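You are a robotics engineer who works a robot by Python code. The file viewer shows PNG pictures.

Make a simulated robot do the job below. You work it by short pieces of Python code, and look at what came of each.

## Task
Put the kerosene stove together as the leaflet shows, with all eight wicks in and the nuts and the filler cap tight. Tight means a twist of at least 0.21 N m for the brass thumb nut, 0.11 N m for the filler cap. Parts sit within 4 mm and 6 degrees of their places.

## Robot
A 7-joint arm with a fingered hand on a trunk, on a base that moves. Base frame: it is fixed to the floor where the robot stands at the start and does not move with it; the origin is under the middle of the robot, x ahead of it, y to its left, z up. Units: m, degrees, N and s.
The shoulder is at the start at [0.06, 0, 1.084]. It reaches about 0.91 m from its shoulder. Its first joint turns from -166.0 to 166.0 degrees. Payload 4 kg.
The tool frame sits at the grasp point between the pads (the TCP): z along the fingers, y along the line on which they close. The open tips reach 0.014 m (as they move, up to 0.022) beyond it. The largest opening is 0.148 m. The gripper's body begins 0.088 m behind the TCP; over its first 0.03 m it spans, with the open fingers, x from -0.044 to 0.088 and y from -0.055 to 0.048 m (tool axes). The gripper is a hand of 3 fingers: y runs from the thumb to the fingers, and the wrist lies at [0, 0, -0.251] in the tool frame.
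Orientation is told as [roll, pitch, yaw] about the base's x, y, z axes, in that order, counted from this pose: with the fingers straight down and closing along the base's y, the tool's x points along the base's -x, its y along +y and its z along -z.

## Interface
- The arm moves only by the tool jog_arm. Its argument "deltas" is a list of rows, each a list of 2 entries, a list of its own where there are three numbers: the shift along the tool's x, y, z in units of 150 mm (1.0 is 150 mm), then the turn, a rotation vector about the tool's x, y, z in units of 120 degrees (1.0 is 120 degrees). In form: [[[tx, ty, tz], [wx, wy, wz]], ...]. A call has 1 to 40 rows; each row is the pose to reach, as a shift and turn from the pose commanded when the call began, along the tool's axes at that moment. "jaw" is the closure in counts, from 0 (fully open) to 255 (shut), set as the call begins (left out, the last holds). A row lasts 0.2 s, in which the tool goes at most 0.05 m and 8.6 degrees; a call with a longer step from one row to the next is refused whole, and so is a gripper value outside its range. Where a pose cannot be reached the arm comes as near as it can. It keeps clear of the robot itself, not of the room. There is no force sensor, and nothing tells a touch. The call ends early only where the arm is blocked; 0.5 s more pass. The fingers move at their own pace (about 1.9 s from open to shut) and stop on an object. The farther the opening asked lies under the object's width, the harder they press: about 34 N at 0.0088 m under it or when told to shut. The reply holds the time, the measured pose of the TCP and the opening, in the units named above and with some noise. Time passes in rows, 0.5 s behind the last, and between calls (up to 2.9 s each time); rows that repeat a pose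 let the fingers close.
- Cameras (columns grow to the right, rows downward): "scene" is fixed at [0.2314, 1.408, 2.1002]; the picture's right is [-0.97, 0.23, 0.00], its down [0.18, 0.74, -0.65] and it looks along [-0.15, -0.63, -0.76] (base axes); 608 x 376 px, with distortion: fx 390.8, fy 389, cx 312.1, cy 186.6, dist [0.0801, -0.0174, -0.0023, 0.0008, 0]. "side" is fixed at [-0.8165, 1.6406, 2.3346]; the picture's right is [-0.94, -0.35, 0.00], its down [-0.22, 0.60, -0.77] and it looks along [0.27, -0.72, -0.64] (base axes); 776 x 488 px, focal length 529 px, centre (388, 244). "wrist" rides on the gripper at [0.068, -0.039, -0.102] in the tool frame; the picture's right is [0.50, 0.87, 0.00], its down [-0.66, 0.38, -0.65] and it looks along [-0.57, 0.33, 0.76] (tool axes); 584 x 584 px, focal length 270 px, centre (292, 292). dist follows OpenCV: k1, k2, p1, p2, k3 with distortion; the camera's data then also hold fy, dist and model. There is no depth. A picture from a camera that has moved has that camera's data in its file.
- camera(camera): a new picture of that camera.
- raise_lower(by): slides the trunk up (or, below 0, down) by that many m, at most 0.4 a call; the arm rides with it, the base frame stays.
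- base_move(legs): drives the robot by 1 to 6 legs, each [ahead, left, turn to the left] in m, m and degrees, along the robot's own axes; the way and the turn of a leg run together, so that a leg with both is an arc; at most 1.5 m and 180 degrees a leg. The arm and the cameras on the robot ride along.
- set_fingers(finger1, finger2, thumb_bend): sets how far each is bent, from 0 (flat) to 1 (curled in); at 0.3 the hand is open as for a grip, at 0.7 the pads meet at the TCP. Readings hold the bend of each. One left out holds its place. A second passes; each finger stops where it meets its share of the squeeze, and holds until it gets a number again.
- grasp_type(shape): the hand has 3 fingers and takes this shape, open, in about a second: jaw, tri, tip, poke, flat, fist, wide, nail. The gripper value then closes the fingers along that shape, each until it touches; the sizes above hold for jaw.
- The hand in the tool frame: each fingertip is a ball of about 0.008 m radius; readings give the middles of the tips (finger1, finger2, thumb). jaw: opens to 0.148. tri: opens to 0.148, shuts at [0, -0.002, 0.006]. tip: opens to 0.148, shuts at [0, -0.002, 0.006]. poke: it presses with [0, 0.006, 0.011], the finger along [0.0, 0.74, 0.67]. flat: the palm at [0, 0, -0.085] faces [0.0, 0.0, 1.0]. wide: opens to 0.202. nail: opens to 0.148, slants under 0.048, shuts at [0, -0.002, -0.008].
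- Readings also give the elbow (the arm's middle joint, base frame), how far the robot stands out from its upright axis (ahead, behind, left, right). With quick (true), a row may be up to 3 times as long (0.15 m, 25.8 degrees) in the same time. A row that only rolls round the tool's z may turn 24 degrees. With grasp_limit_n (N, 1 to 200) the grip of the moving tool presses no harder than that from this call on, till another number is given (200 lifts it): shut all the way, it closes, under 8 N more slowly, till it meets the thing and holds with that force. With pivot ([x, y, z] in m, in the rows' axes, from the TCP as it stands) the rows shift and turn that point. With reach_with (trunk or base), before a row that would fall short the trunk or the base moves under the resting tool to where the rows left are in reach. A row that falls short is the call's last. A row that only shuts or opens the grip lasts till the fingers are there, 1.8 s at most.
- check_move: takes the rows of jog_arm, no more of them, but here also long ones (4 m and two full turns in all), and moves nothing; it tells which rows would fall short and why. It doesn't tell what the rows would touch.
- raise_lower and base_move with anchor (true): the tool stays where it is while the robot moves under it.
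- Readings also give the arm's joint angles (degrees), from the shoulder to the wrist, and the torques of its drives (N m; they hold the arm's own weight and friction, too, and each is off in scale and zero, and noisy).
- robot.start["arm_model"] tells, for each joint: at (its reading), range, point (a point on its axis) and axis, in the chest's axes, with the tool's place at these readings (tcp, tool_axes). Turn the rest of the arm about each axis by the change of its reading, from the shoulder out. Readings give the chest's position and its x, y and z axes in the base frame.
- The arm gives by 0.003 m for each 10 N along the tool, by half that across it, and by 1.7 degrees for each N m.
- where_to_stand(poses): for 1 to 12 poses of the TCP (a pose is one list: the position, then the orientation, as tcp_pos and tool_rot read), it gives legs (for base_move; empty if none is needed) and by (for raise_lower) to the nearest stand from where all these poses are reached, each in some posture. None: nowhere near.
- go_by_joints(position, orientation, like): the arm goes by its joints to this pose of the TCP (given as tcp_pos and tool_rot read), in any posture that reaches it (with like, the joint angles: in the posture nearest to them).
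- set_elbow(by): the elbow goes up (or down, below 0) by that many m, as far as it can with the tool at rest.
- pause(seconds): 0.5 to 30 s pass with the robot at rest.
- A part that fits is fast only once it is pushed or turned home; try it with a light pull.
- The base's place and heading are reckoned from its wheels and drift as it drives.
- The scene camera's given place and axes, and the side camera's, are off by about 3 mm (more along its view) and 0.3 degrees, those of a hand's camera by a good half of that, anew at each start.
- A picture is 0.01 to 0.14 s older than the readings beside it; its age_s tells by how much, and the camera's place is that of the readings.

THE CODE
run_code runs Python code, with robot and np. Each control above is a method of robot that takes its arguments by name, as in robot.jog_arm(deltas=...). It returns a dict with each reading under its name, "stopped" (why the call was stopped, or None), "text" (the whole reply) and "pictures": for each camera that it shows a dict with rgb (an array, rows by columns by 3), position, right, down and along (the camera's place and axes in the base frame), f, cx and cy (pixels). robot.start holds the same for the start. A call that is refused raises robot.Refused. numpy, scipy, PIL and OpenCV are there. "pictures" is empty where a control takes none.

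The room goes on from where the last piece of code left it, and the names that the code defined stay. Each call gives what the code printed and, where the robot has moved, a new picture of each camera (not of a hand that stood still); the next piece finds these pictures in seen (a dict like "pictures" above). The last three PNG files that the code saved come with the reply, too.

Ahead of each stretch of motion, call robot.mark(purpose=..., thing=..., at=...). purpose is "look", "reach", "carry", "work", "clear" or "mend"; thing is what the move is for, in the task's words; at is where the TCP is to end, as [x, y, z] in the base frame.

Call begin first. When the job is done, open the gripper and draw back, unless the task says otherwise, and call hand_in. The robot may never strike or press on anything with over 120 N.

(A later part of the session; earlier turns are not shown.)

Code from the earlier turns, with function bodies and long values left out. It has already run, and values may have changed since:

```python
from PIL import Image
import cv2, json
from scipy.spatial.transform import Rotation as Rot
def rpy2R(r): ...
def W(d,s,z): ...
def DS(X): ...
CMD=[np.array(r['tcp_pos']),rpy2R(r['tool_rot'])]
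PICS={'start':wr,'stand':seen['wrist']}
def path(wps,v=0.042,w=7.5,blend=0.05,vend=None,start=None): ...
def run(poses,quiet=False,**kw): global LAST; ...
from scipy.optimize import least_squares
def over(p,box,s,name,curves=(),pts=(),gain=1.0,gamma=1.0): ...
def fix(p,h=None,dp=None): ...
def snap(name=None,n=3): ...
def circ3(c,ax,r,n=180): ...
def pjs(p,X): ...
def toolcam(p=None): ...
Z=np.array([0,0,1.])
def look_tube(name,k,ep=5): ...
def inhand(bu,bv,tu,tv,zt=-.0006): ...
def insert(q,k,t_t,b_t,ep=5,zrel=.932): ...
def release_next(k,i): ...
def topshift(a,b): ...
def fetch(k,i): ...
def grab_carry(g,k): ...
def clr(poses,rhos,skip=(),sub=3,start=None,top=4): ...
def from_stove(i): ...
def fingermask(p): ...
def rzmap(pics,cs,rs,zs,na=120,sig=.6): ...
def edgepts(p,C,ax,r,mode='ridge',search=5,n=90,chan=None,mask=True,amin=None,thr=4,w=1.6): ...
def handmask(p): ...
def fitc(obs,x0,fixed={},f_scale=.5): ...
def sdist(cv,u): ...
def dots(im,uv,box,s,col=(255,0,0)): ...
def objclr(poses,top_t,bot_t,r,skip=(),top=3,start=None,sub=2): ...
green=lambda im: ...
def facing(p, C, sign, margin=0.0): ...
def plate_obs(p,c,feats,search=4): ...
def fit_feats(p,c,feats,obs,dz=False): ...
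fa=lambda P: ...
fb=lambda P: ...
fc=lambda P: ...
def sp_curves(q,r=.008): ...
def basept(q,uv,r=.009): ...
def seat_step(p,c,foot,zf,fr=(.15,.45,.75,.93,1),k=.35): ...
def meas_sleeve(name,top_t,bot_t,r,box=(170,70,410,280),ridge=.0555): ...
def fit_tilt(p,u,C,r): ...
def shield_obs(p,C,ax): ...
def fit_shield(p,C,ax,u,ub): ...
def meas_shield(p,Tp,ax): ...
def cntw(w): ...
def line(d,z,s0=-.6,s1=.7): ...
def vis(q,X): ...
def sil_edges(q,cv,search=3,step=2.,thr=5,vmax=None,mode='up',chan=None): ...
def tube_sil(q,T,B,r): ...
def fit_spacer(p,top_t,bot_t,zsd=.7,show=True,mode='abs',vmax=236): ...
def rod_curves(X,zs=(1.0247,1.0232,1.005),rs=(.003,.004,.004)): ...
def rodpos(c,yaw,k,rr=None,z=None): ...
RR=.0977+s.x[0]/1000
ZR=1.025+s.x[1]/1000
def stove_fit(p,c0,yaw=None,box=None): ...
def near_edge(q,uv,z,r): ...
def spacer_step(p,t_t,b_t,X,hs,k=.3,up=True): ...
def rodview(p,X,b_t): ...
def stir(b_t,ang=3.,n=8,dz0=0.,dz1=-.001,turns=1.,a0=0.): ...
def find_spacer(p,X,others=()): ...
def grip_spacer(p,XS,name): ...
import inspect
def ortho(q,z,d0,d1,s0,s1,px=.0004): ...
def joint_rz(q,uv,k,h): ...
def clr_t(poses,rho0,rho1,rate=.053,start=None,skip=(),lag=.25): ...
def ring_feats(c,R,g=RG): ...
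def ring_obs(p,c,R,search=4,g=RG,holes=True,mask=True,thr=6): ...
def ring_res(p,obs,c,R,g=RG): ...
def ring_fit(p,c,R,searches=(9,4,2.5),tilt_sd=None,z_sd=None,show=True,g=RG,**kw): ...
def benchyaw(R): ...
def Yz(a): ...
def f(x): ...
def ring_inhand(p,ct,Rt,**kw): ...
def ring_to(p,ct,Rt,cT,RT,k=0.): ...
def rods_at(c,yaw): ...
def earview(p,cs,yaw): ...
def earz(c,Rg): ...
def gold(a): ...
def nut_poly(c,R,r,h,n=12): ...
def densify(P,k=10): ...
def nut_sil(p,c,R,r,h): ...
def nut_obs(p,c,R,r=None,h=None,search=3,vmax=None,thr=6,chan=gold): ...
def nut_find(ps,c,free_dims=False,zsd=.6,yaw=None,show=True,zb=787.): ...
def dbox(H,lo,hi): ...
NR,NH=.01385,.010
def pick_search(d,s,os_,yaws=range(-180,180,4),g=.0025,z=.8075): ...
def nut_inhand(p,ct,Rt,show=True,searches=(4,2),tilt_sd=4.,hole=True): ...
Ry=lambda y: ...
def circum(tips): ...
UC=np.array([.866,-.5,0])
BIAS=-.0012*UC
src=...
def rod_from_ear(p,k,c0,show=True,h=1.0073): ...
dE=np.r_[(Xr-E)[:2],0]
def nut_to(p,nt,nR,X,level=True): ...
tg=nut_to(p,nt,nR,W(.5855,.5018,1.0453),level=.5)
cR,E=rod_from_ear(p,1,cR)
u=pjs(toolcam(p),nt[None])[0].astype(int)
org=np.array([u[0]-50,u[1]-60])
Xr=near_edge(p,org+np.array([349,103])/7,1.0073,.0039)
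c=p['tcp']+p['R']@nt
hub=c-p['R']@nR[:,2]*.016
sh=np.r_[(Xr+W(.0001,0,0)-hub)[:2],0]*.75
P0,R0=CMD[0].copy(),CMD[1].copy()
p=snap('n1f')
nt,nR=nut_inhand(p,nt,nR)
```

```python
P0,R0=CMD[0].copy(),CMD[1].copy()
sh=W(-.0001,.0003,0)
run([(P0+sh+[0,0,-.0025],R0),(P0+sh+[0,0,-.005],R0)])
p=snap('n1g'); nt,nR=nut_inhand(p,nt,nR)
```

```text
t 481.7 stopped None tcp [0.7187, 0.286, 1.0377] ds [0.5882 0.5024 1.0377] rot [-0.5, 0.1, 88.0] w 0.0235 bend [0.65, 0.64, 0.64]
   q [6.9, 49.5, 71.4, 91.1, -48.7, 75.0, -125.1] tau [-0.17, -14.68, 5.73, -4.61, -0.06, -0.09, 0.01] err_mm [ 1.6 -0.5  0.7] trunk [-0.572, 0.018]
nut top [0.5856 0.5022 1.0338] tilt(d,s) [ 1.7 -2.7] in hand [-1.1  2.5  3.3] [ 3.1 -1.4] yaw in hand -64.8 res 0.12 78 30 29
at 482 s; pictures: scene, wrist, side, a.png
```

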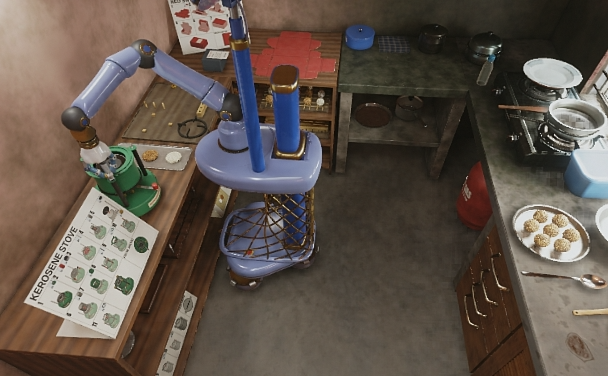

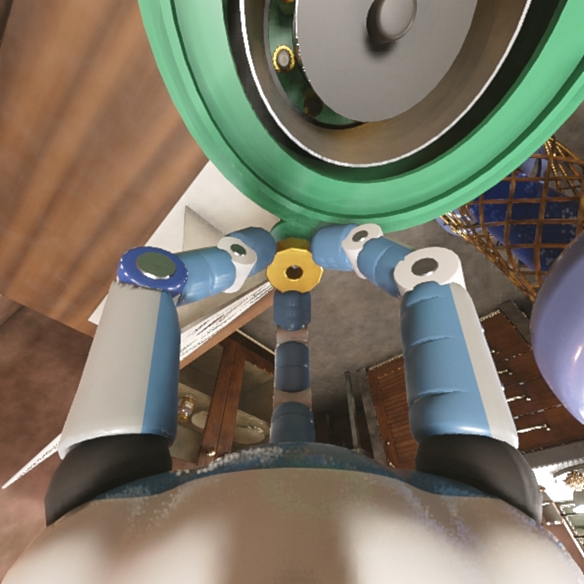

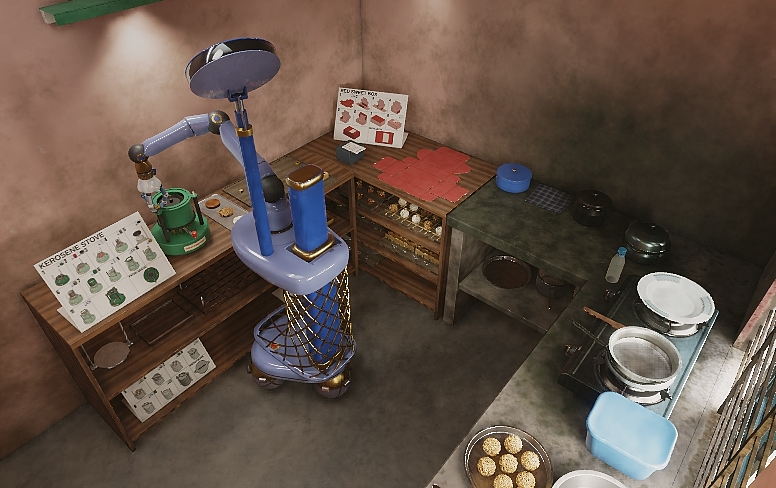

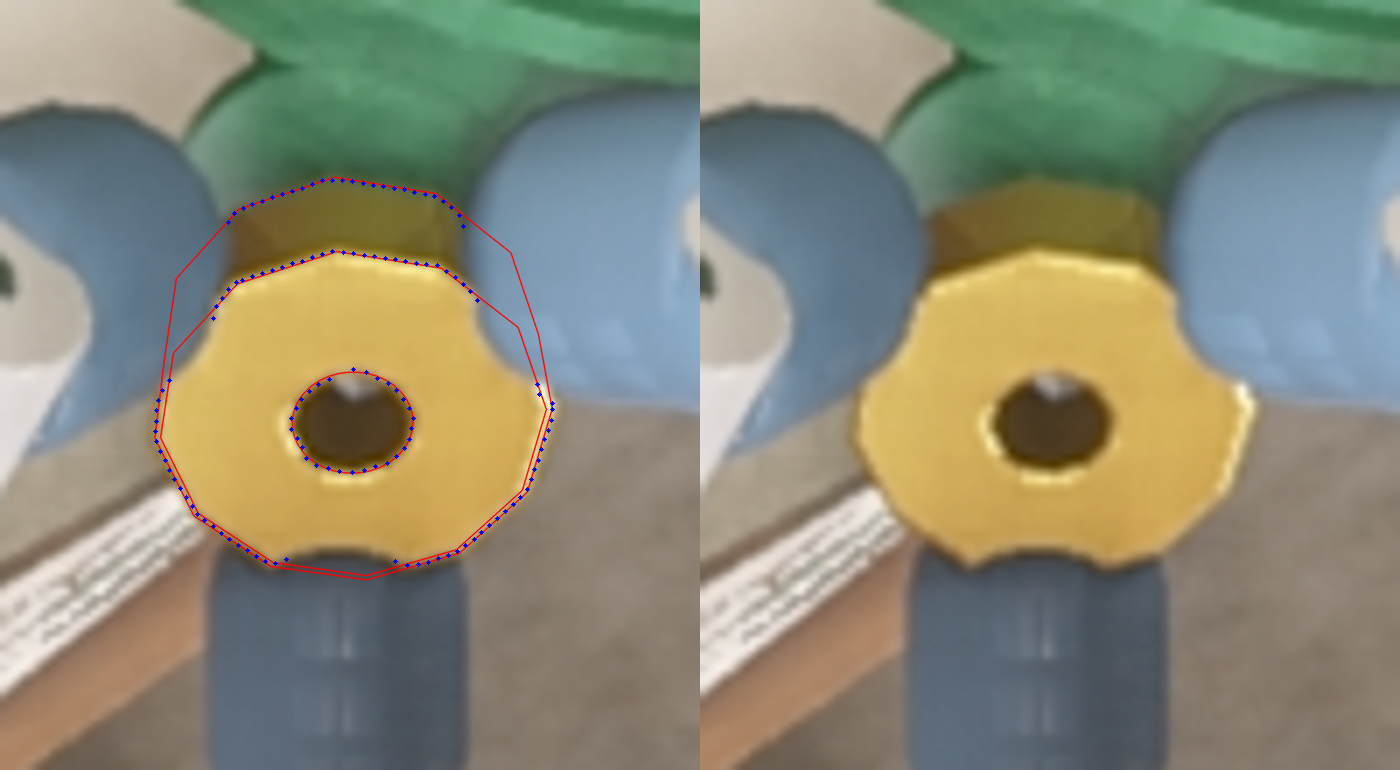

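```python
P0,R0=CMD[0].copy(),CMD[1].copy()
run([(P0+[0,0,-.0025],R0),(P0+[0,0,-.005],R0)])
p=snap('n1h'); nt,nR=nut_inhand(p,nt,nR,hole=False)
```

```text
t 482.5 stopped None tcp [0.717, 0.286, 1.0318] ds [0.5866 0.5018 1.0318] rot [-0.5, 0.1, 88.0] w 0.0235 bend [0.65, 0.64, 0.64]
   q [6.9, 49.8, 71.0, 91.6, -49.0, 74.4, -124.9] tau [0.56, -14.94, 5.7, -4.34, -0.21, -0.1, 0.0] err_mm [-0.1 -0.5 -0.2] trunk [-0.572, 0.018]
nut top [0.5847 0.5014 1.0284] tilt(d,s) [ 2.3 -2.7] in hand [-1.1  2.5  3.3] [ 3.4 -1.9] yaw in hand -64.6 res 0.1 78 30 0
at 483 s; pictures: scene, wrist, side, a.png
```

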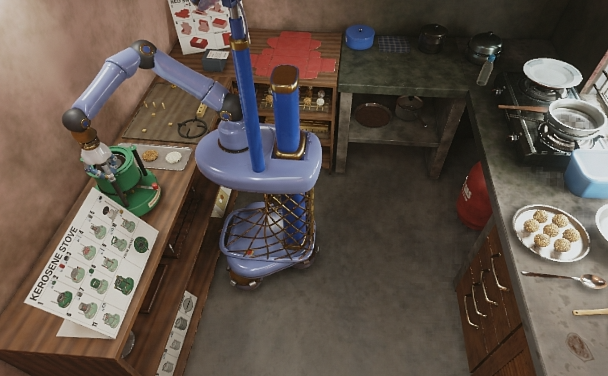

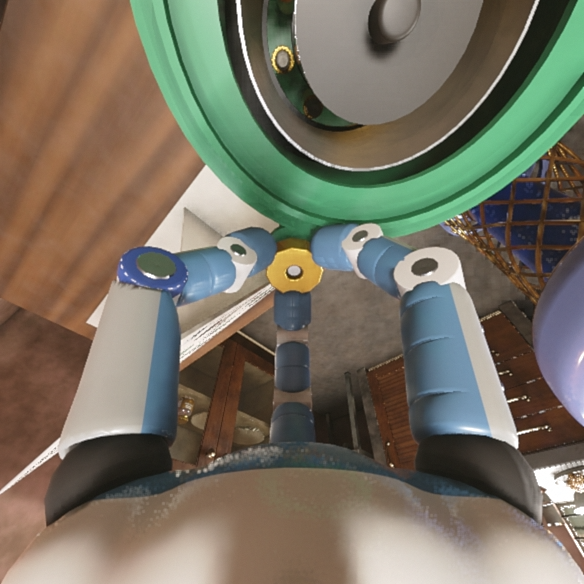

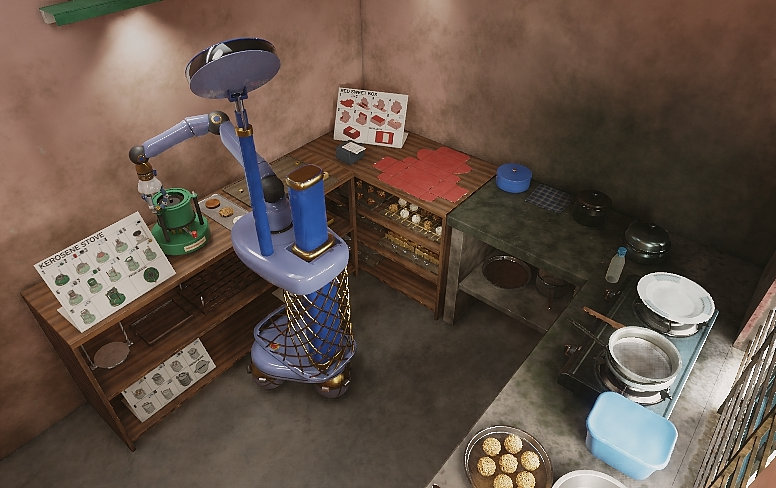

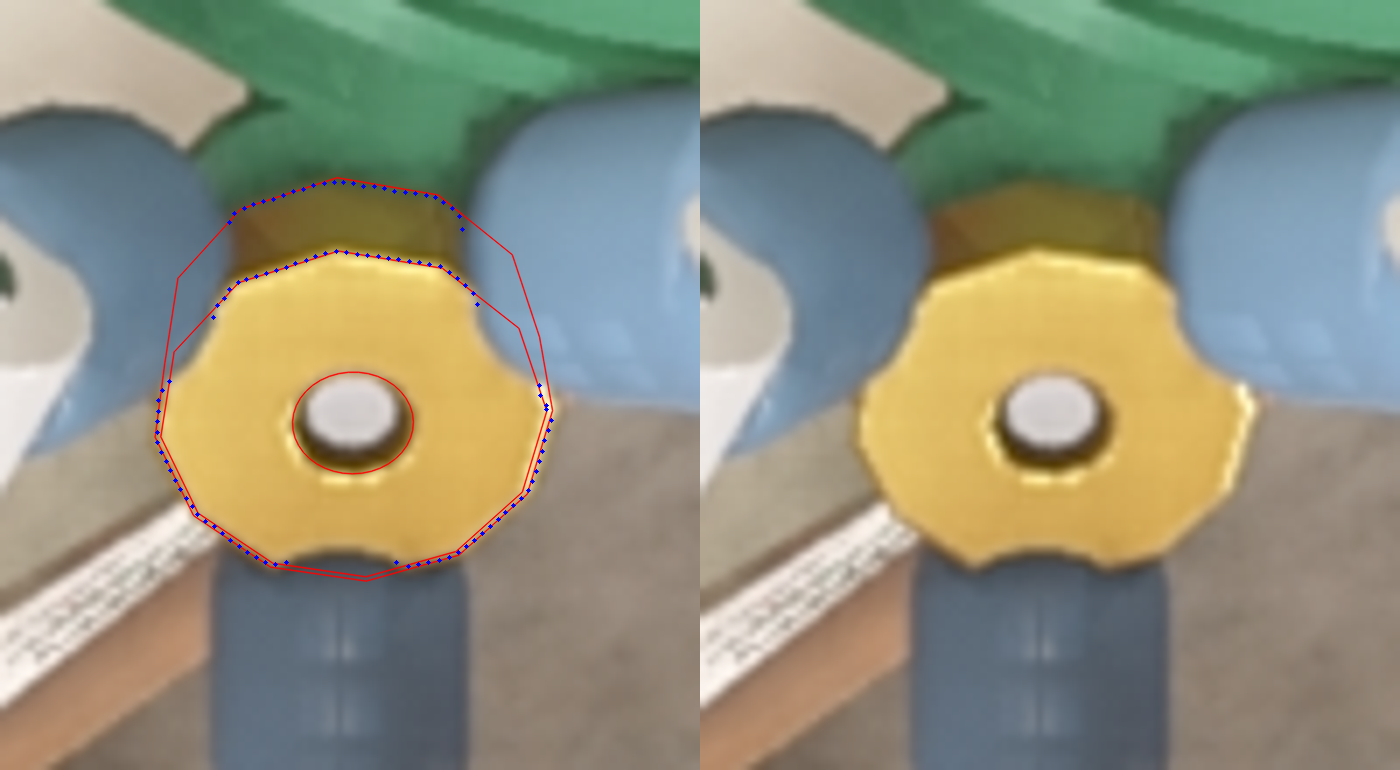

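```python
P0,R0=CMD[0].copy(),CMD[1].copy()
run([(P0+[0,0,-.003],R0)])
p=snap('n1i'); nt,nR=nut_inhand(p,nt,nR,hole=False); print(p['tips'])
```

```text
t 482.9 stopped None tcp [0.7176, 0.2862, 1.0288] ds [0.5871 0.5022 1.0288] rot [-0.5, 0.1, 88.0] w 0.0236 bend [0.65, 0.64, 0.64]
   q [6.8, 49.9, 70.9, 91.7, -49.1, 74.2, -124.8] tau [-0.02, -13.31, 4.64, -3.89, -0.35, -0.2, 0.02] err_mm [ 0.5 -0.3 -0.2] trunk [-0.572, 0.018]
nut top [0.5849 0.5019 1.0268] tilt(d,s) [ 2.1 -1.7] in hand [-1.   2.6  2.8] [ 2.3 -2. ] yaw in hand -64.5 res 0.11 79 30 0
[[0.0163, 0.0098, 0.0054], [-0.0166, 0.0103, 0.004], [-0.0004, -0.0172, 0.0048]]
at 483 s; pictures: scene, wrist, side, a.png
```

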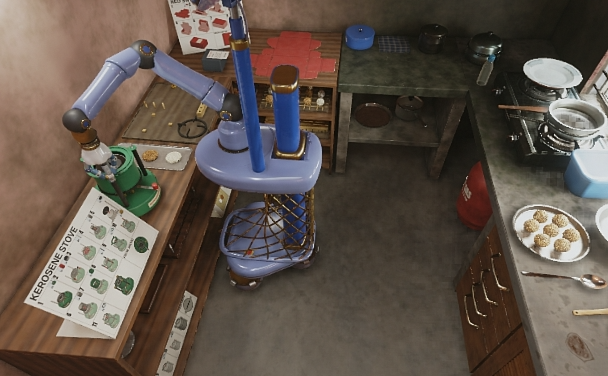

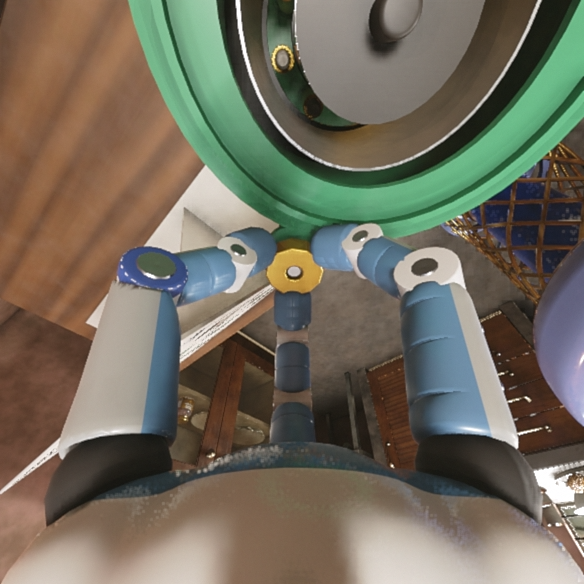

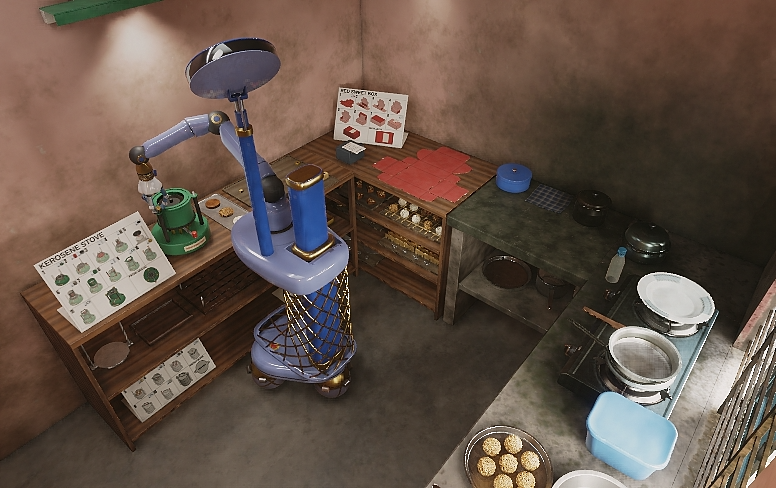

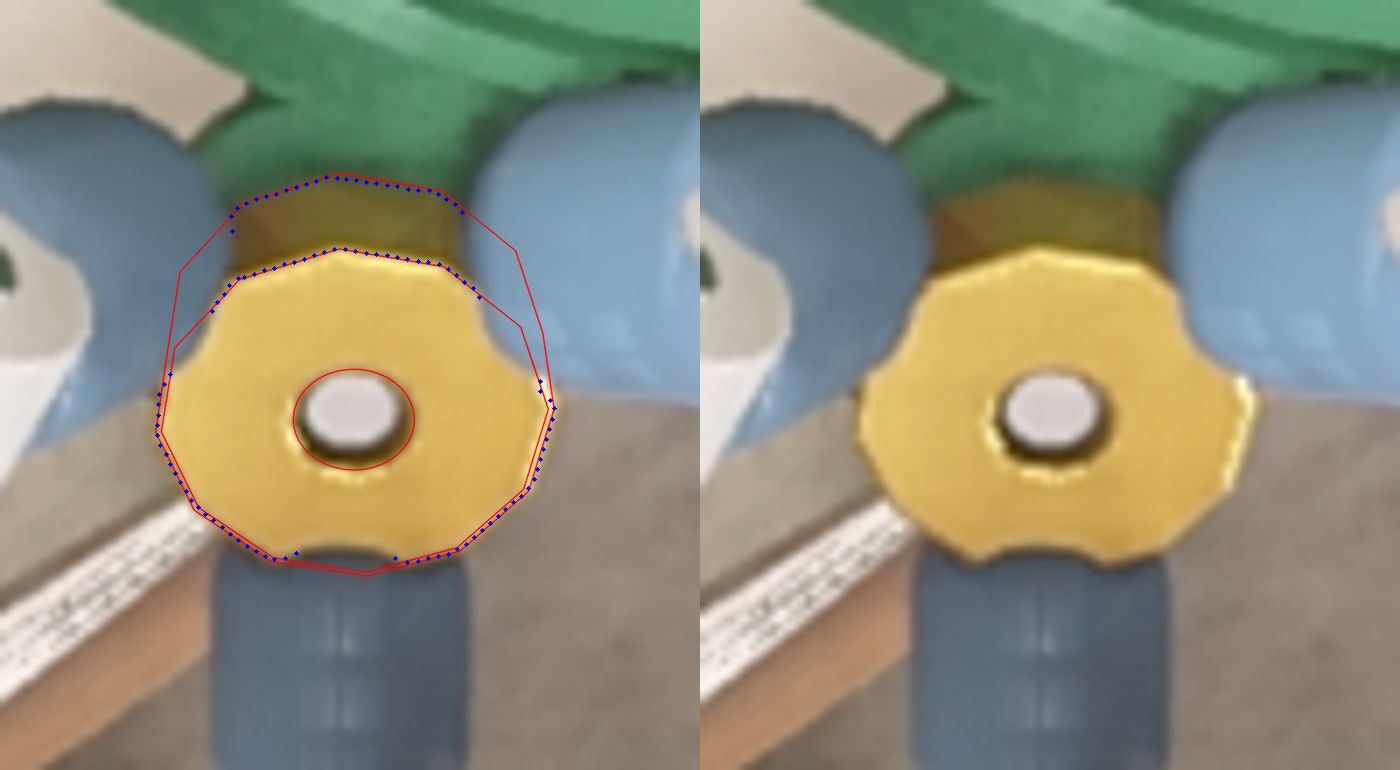

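```python
def yaw_of(R): 
    M=R@rpy2R([0,0,0]).T; return np.degrees(np.arctan2(M[1,0],M[0,0]))
def spin(dyaw,piv,dz=0.,step=22.,ax=None,piv1=None,ease=True):
    P0,R0=CMD[0].copy(),CMD[1].copy(); A=P0+R0@piv; y0=yaw_of(R0); tilt=Rot.from_matrix(R0@Ry(y0).T).as_rotvec()
    n=max(1,int(np.ceil(abs(dyaw)/step+(.8 if ease else 0)))); st=np.ones(n)
    if ease and n>2: st[0]=.65; st[-1]=.55
    f=np.cumsum(st)/st.sum(); out=[]
    for t in f:
        R=Rot.from_rotvec(tilt*max(0,1-4*t)).as_matrix()@Ry(y0+dyaw*t); At=A if ax is None else A+np.r_[(ax-A)[:2],0]*min(1,3*t)
        pv=piv if piv1 is None else piv+(piv1-piv)*t
        out.append((At+[0,0,dz*t]-R@pv,R))
    return out
robot.mark(purpose='work',thing='brass thumb nut',at=[float(v) for v in CMD[0]])
piv=np.array([0,.0017,.006])
ps=spin(-288,piv,dz=-.0012); print(len(ps))
run(ps,quick=True)
p=snap('n1j'); nt,nR=nut_inhand(p,nt,nR,hole=False); print(p['tips'])
```

```text
14
t 486.1 stopped None tcp [0.7184, 0.2859, 1.0285] ds [0.5879 0.5022 1.0285] rot [0.0, 0.3, 159.7] w 0.0257 bend [0.65, 0.65, 0.63]
   q [-30.9, 29.3, 8.7, 91.7, -5.3, 59.1, 132.5] tau [-0.19, -14.06, 0.28, -5.07, -0.18, 0.11, 0.04] err_mm [ 2.3 -2.2  0.8] trunk [-0.572, 0.018]
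nut top [0.5863 0.5007 1.0273] tilt(d,s) [2.3 0.9] in hand [-1.1  1.5  1.5] [ 2.6 -1. ] yaw in hand -64.8 res 0.11 71 32 0
[[0.0151, 0.0103, 0.0055], [-0.0167, 0.0089, 0.0057], [0.0, -0.0182, 0.0047]]
at 486 s; pictures: scene, wrist, side, a.png
```

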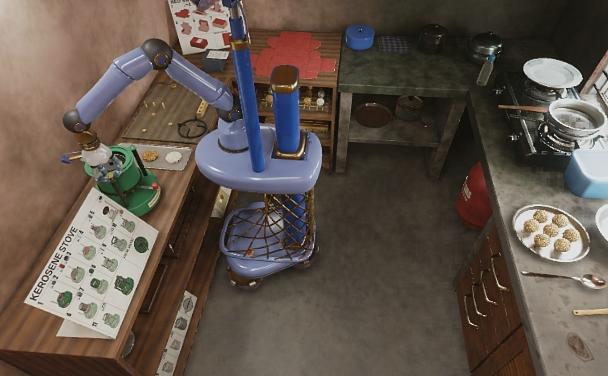

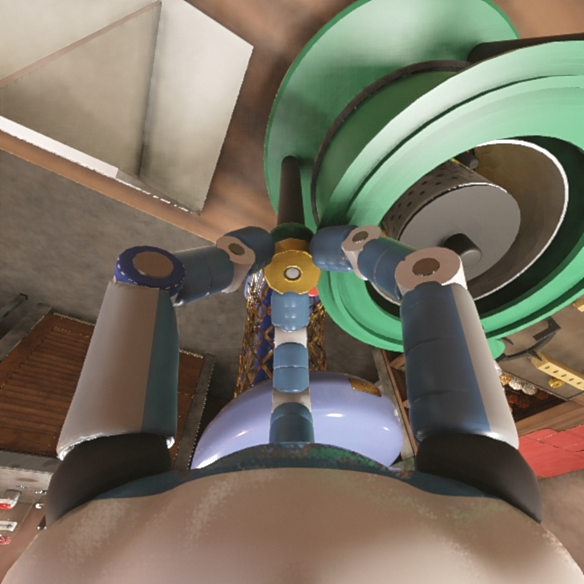

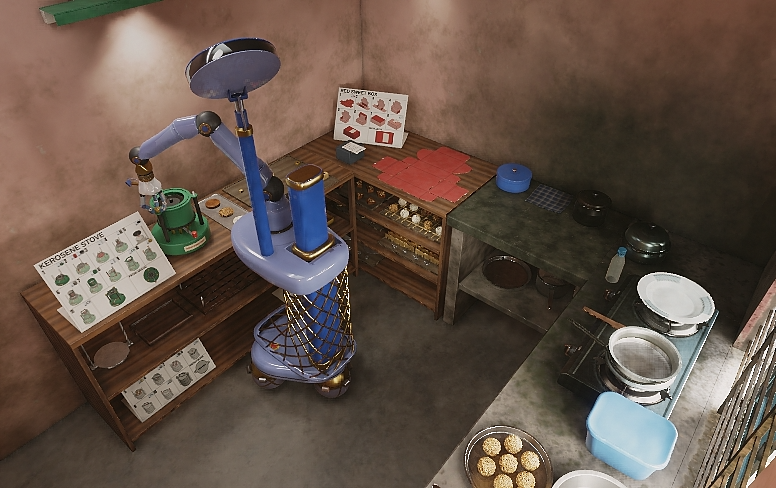

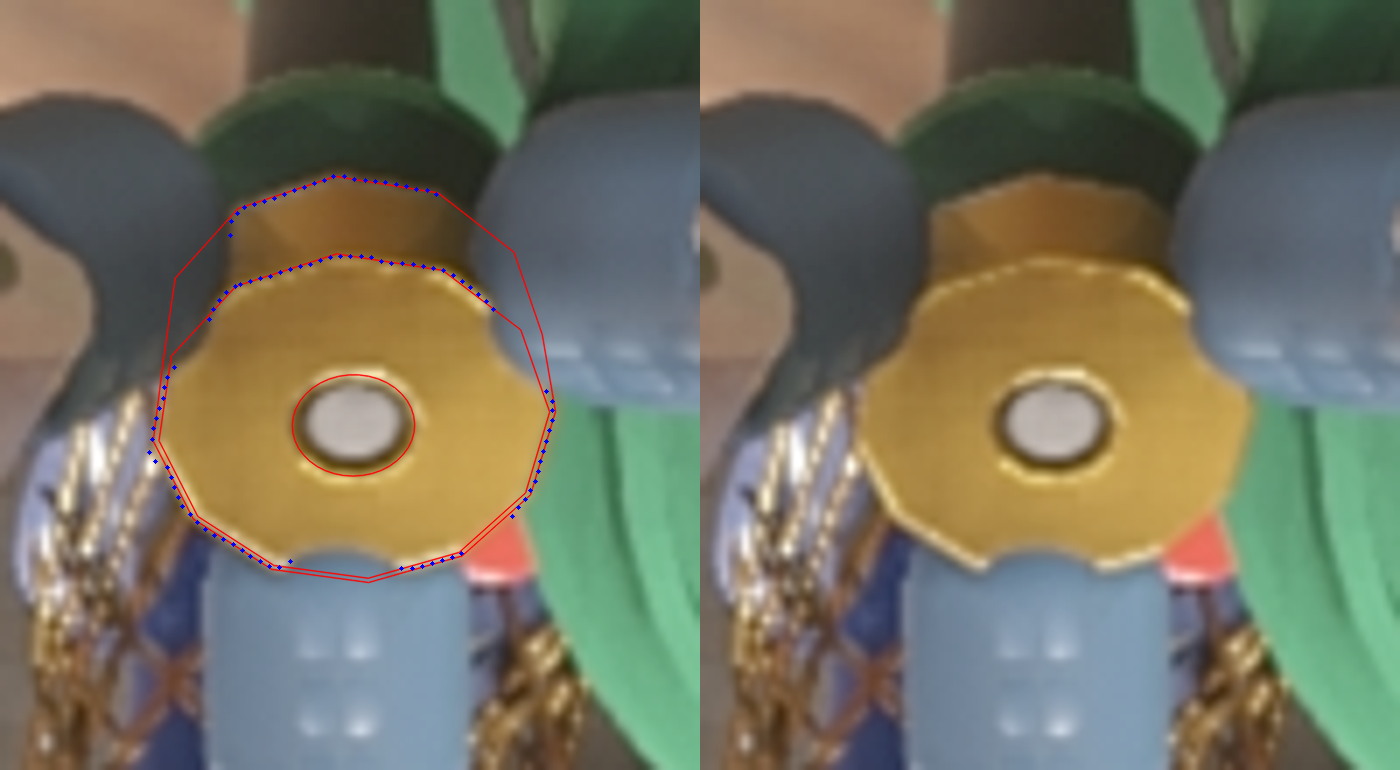

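```python
def nut_on_rod(p,X,zsd=1.,yaw=None,show=True):
    """free-standing nut on its rod: position (level), from its outline"""
    q=dict(p); q['hm']=np.zeros((584,584),bool)
    best=None
    for y0 in ((0,10,20) if yaw is None else (yaw,)):
        x=np.r_[X*1000,y0]
        for se in (5,2.5,1.8):
            o=nut_obs(q,x[:3]/1000,Yz(x[3]),search=se,thr=10); fs=.4 if se<4 else 1.
            top=densify(pjs(q,nut_poly(x[:3]/1000,Yz(x[3]),NR-.0004,NH)[0]),12); o2=sil_edges(q,top,search=se*.7,step=1.5,thr=8,mode='down'); o2=o2[o2[:,1]<pjs(q,x[None,:3]/1000)[0,1]-12]
            def f(x):
                r=np.r_[sdist(nut_sil(q,x[:3]/1000,Yz(x[3]),NR,NH),o),.5*sdist(densify(pjs(q,nut_poly(x[:3]/1000,Yz(x[3]),NR-.0004,NH)[0]),12),o2)]
                return np.r_[np.sign(r)*fs*np.sqrt(np.log1p((r/fs)**2)),(x[2]-X[2]*1000)/zsd]
            s=least_squares(f,x); x=s.x
        sc=s.cost/len(s.fun)
        if best is None or sc<best[0]: best=(sc,x,np.vstack([o,o2]))
    sc,x,o=best; c=x[:3]/1000; ct=p['R'].T@(c-p['tcp'])
    print('nut',DS(c).round(4),'yaw',round(x[3]%30,1),'cost',round(sc,3),'in tool (true)',((ct-BIAS)*1000).round(1))
    if show:
        u=pjs(q,c[None])[0].astype(int); bx=(u[0]-50,u[1]-60,u[0]+50,u[1]+50); im=over(q,bx,7,None,gamma=.8); im0=im.copy()
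        for cv in (nut_sil(q,c,Yz(x[3]),NR,NH),pjs(q,circ3(c,Z,.003,40)),pjs(q,circ3(c+[0,0,.003],Z,.003,40))): cv2.polylines(im,[np.round(((cv-bx[:2])*7-.5)*16).astype(np.int32)],False,(255,0,0),1,cv2.LINE_AA,4)
        dots(im,o,bx,7,(0,0,255)); Image.fromarray(np.hstack([im,im0])).save('a.png')
    return c,x[3],ct-BIAS
P0,R0=CMD[0].copy(),CMD[1].copy()
run([(P0,R0)],jaw=cntw(.035),quiet=True)
ps=spin(+305,np.zeros(3),dz=.0005,step=23.5,ax=P0+R0@np.array([0,.0006,0])+np.array([.0006,-.0006,0])); run(ps,quick=True)
p=snap('n1k'); Xn,yn,tn=nut_on_rod(p,W(.5856,.5018,1.0265),zsd=.15)
```

```text
t 490.6 stopped None tcp [0.7161, 0.2842, 1.029] ds [0.5863 0.4998 1.029 ] rot [-0.1, 0.1, 105.5] w 0.0357 bend [0.6, 0.63, 0.6]
   q [7.9, 52.9, 74.4, 91.6, -52.3, 76.6, -140.4] tau [0.36, -13.82, 5.5, -4.1, -0.36, -0.03, -0.01] err_mm [-0.3 -2.7  0.8] trunk [-0.572, 0.018]
nut [0.5842 0.5028 1.0265] yaw 26.9 cost 0.041 in tool (true) [-2.5  0.5  2.3]
at 491 s; pictures: scene, wrist, side, a.png
```

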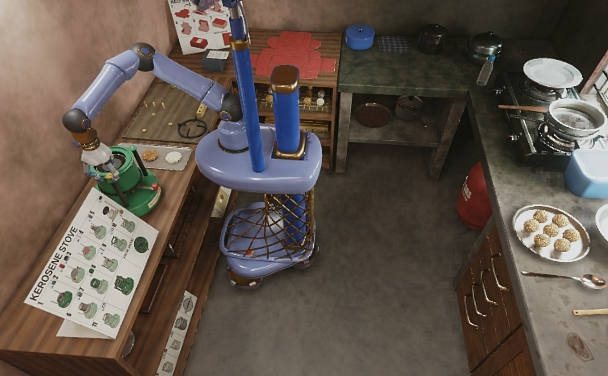

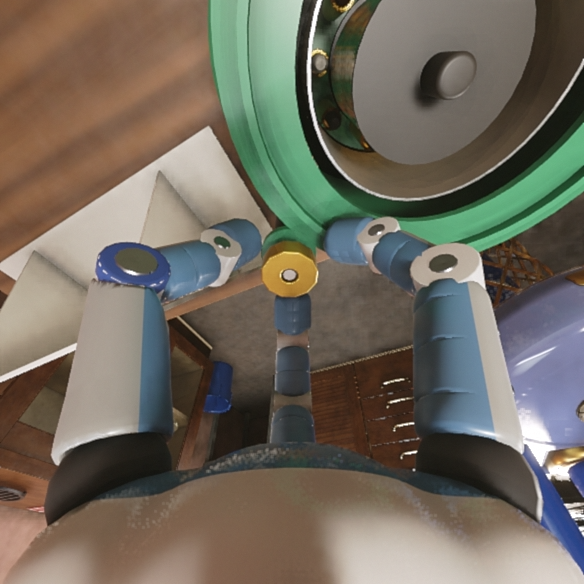

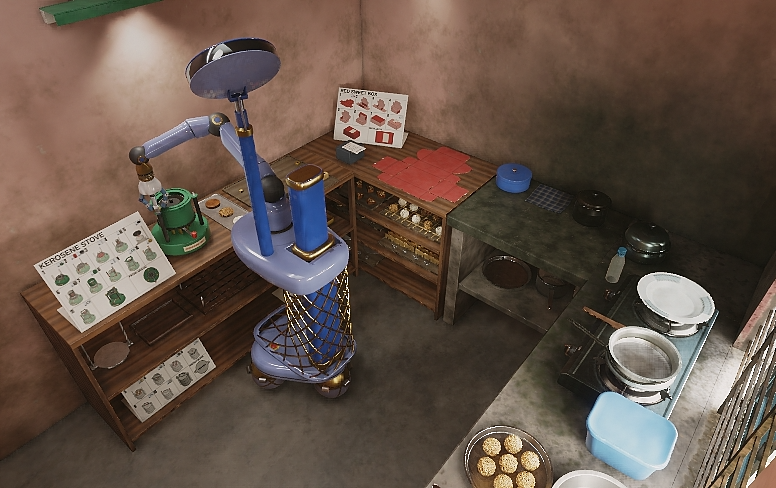

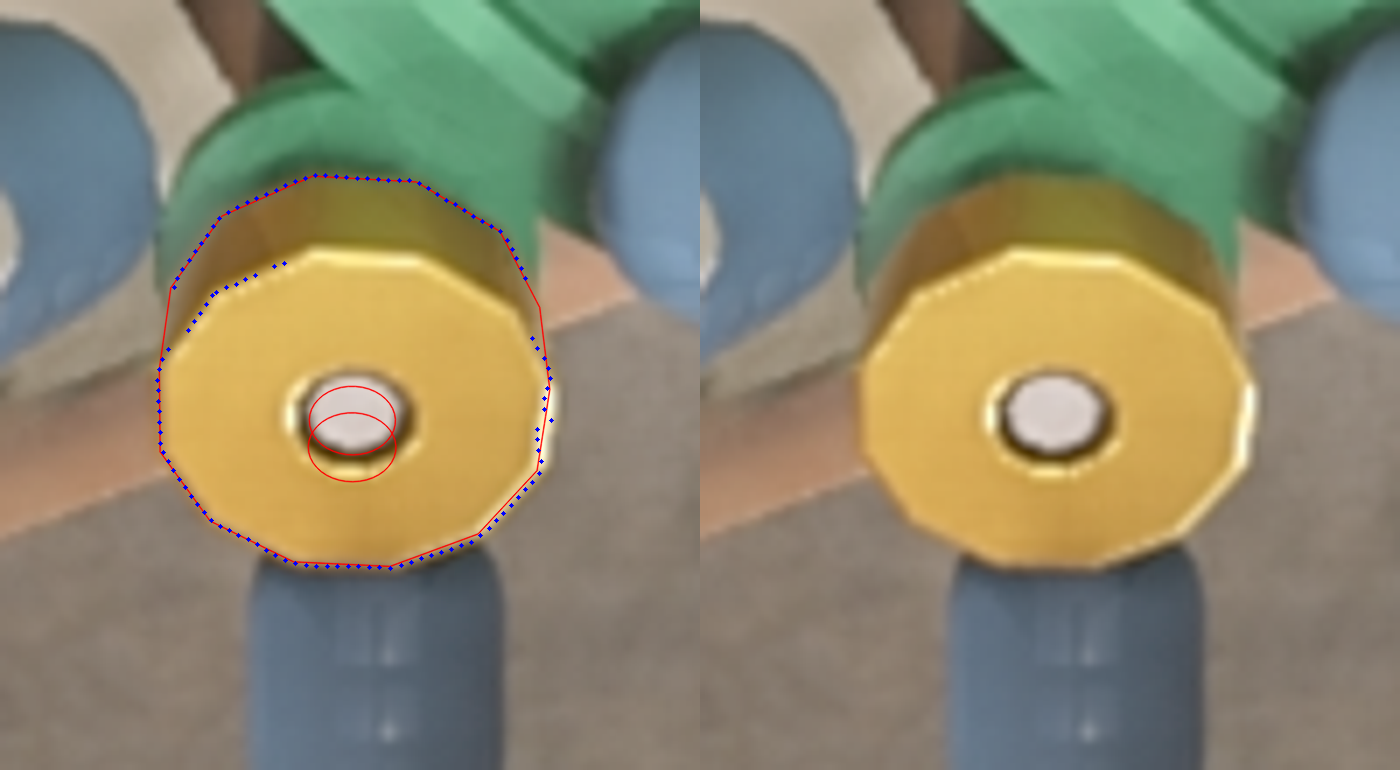

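```python
def tipdepth(p,c):
    """height of the rod tip above the nut's top, from the tip's disc against the hole's rim"""
    u=pjs(p,c[None])[0]; S=12; bx=(int(u[0])-14,int(u[1])-14,int(u[0])+14,int(u[1])+14)
    im=cv2.resize(p['rgbf'][bx[1]:bx[3],bx[0]:bx[2]].astype(np.float32),None,fx=S,fy=S,interpolation=cv2.INTER_CUBIC)
    return np.clip(im,0,255).astype(np.uint8),bx
ims=[]
for n in ('n1h','n1i','n1j','n1k'):
    q=fix(PICS[n]); c,y,t=nut_on_rod(q,W(.5856,.5018,1.0268),zsd=.15,show=False)
    im,bx=tipdepth(q,c); im=np.ascontiguousarray(im)
    for cv,col in ((pjs(q,circ3(c,Z,.0047,40)),(255,0,0)),(pjs(q,circ3(c,Z,.003,40)),(0,0,255))): cv2.polylines(im,[np.round(((cv-bx[:2])*12-.5)*16).astype(np.int32)],False,col,1,cv2.LINE_AA,4)
    ims.append(im)
Image.fromarray(np.hstack(ims)).save('a.png')
```

```text
nut [0.5838 0.5024 1.0269] yaw 2.5 cost 0.06 in tool (true) [-1.3  2.5  4.8]
nut [0.5847 0.5021 1.0268] yaw 2.3 cost 0.026 in tool (true) [-0.2  2.1  2.8]
nut [0.586  0.5005 1.0268] yaw 13.6 cost 0.052 in tool (true) [-0.4  1.   1.9]
nut [0.5843 0.5027 1.0268] yaw 26.6 cost 0.034 in tool (true) [-2.4  0.4  2. ]
at 491 s; pictures: a.png
```

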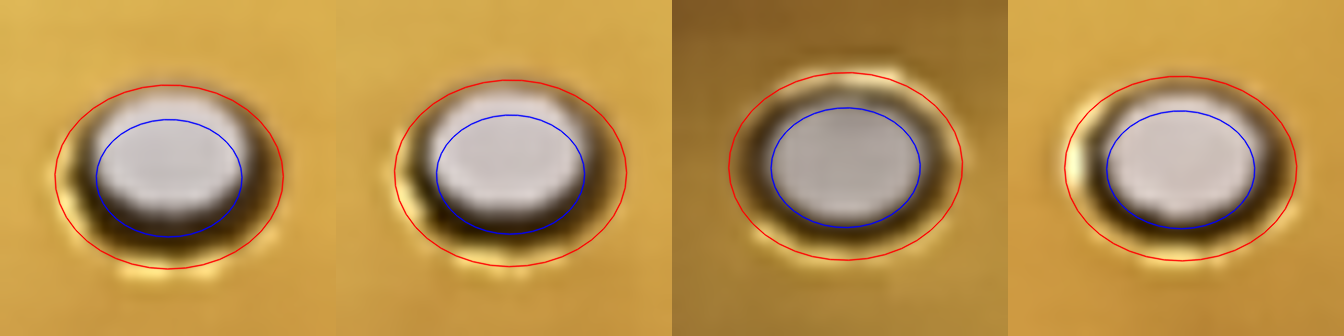

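```python
qj=PICS['n1j']; A_end=qj['cmd'][0]+qj['cmd'][1]@np.array([-.0004,.001,0]); 
A_start=CMD[0]+CMD[1]@np.r_[tn[:2],0]; print(DS(A_start),DS(A_end),DS(CMD[0]))
PIV=np.array([0,.0006,0])
def stroke(y0,y1,A0,A1,z0,z1,step=23.5,piv=PIV):
    n=max(1,int(np.ceil(abs(y1-y0)/step+.8))); st=np.ones(n)
    if n>2: st[0]=.65; st[-1]=.55
    out=[]
    for t in np.cumsum(st)/st.sum():
        R=Ry(y0+(y1-y0)*t); out.append((np.r_[(A0+(A1-A0)*t)[:2],z0+(z1-z0)*t]-R@piv,R))
    return out
y0=yaw_of(CMD[1]); z0=CMD[0][2]; A0=CMD[0]+CMD[1]@PIV; A0=A0+(A_start-A0)*.8
first=(np.r_[A0[:2],z0]-Ry(y0)@PIV,Ry(y0))
run([first],quiet=True)
run([first]+stroke(y0,y0-335,A0,A_end,z0,z0-.001),jaw=255,quick=True)
p=snap('n1l'); Xn,yn,tn=nut_on_rod(p,W(.5856,.5018,1.0258),zsd=.15); print(p['tips'])
```

```text
[0.5839 0.5043 1.0282] [0.5846 0.5025 1.0277] [0.5858 0.5025 1.0282]
t 495.6 stopped None tcp [0.7186, 0.2865, 1.0275] ds [0.5879 0.5028 1.0275] rot [-0.2, 0.1, 129.8] w 0.023 bend [0.66, 0.64, 0.64]
   q [-34.5, 29.2, 3.4, 91.9, -2.0, 58.7, 159.9] tau [-0.12, -16.96, 0.32, -5.62, 0.01, 1.02, -0.01] err_mm [ 2.8 -1.2  0.3] trunk [-0.572, 0.018]
nut [0.5844 0.5032 1.0259] yaw 26.7 cost 0.046 in tool (true) [-2.1  0.4  1.3]
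[[0.0141, 0.0093, 0.0054], [-0.0178, 0.0093, 0.005], [-0.0001, -0.0179, 0.0057]]
at 496 s; pictures: scene, wrist, side, a.png
```

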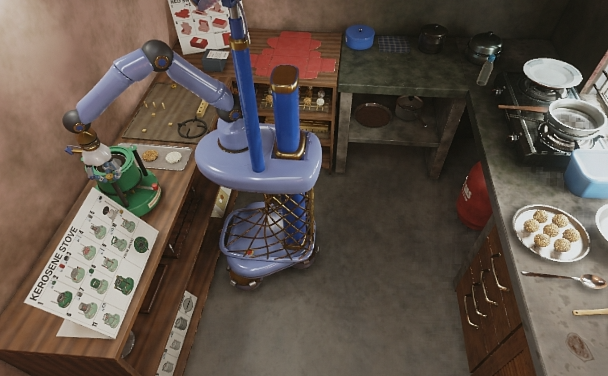

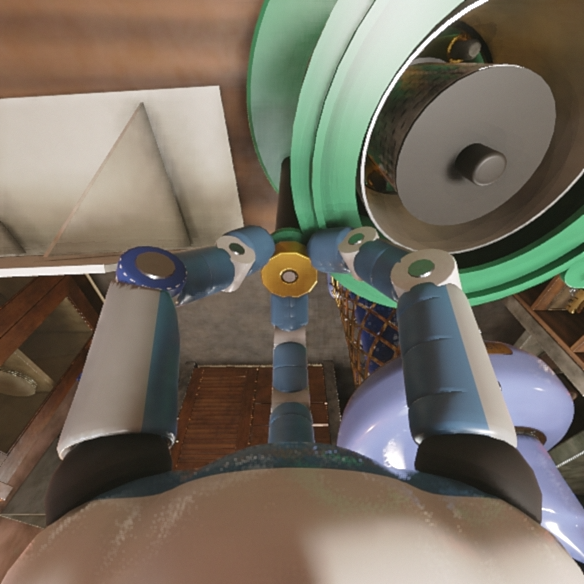

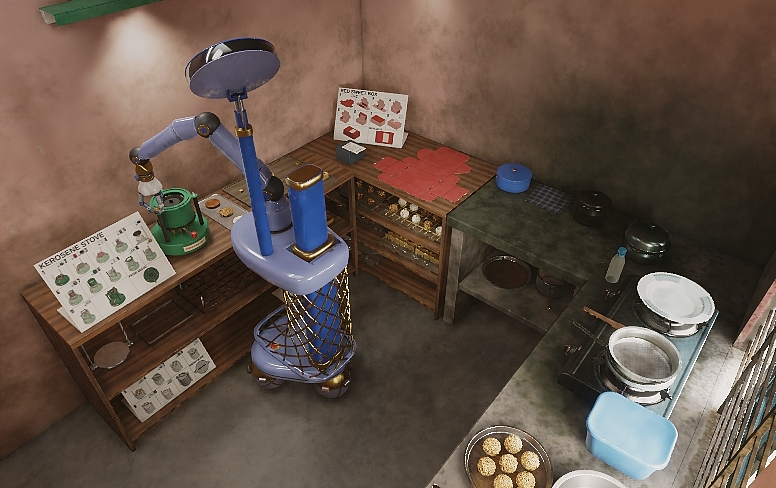

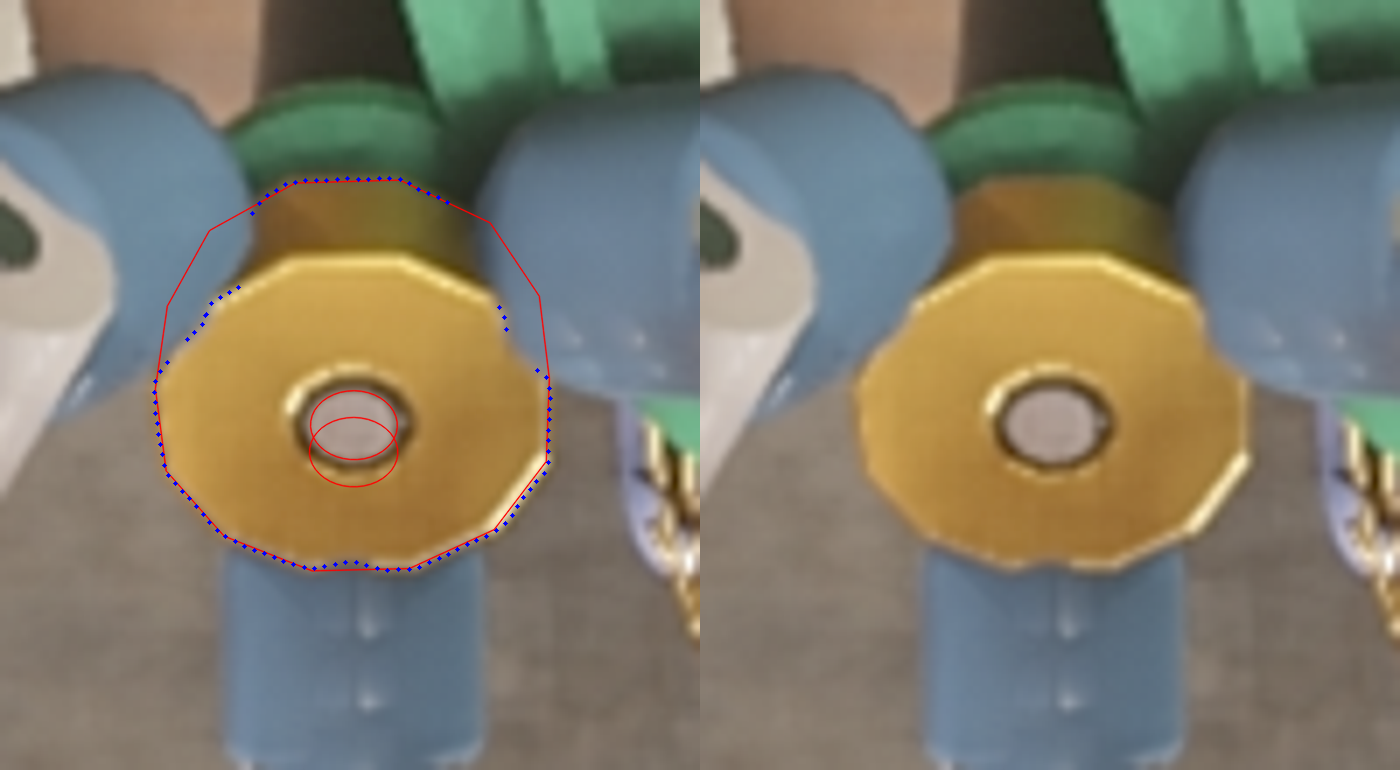

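```python
cR,E=rod_from_ear(p,1,W(.6305,.415,1.0072))
def axis_now(tn,k=1.): return CMD[0]+CMD[1]@(PIV+k*(np.r_[tn[:2],0]-PIV))
A_end=axis_now(tn,1.15); print(DS(A_end))
A_start=A0.copy()
y_lo=yaw_of(CMD[1])-360; zz=1.0280
def wind_back(y_lo,y_hi,A_e,A_s,z,w=.040):
    run([(CMD[0].copy(),CMD[1].copy())],jaw=cntw(w),quiet=True)
    A=CMD[0]+CMD[1]@PIV; ps=stroke(y_lo,y_hi,A_e,A_s,z,z); return run(ps,quick=True)
wind_back(y_lo,112,A_end,A_start,zz)
p=snap('n1m'); Xn,yn,tn=nut_on_rod(p,W(.5856,.5018,1.0258),zsd=.15)
```

```text
res 0.21 {'o': 28, 'i': 19}
ring [0.6277 0.4156 1.0082] 4.85 ear [0.5717 0.496  1.0082]
[0.5826 0.504  1.0272]
t 500.9 stopped None tcp [0.7175, 0.2883, 1.0268] ds [0.5863 0.5041 1.0268] rot [-0.2, 0.2, 112.4] w 0.0403 bend [0.59, 0.59, 0.59]
   q [7.6, 53.9, 75.2, 91.5, -53.4, 77.2, -146.3] tau [-0.18, -14.54, 5.82, -4.16, 0.06, 0.01, -0.02] err_mm [ 1.5 -0.7 -1.2] trunk [-0.572, 0.018]
nut [0.5859 0.5057 1.0258] yaw 23.8 cost 0.032 in tool (true) [-0.6 -1.6  1.3]
at 501 s; pictures: scene, wrist, side, a.png
```

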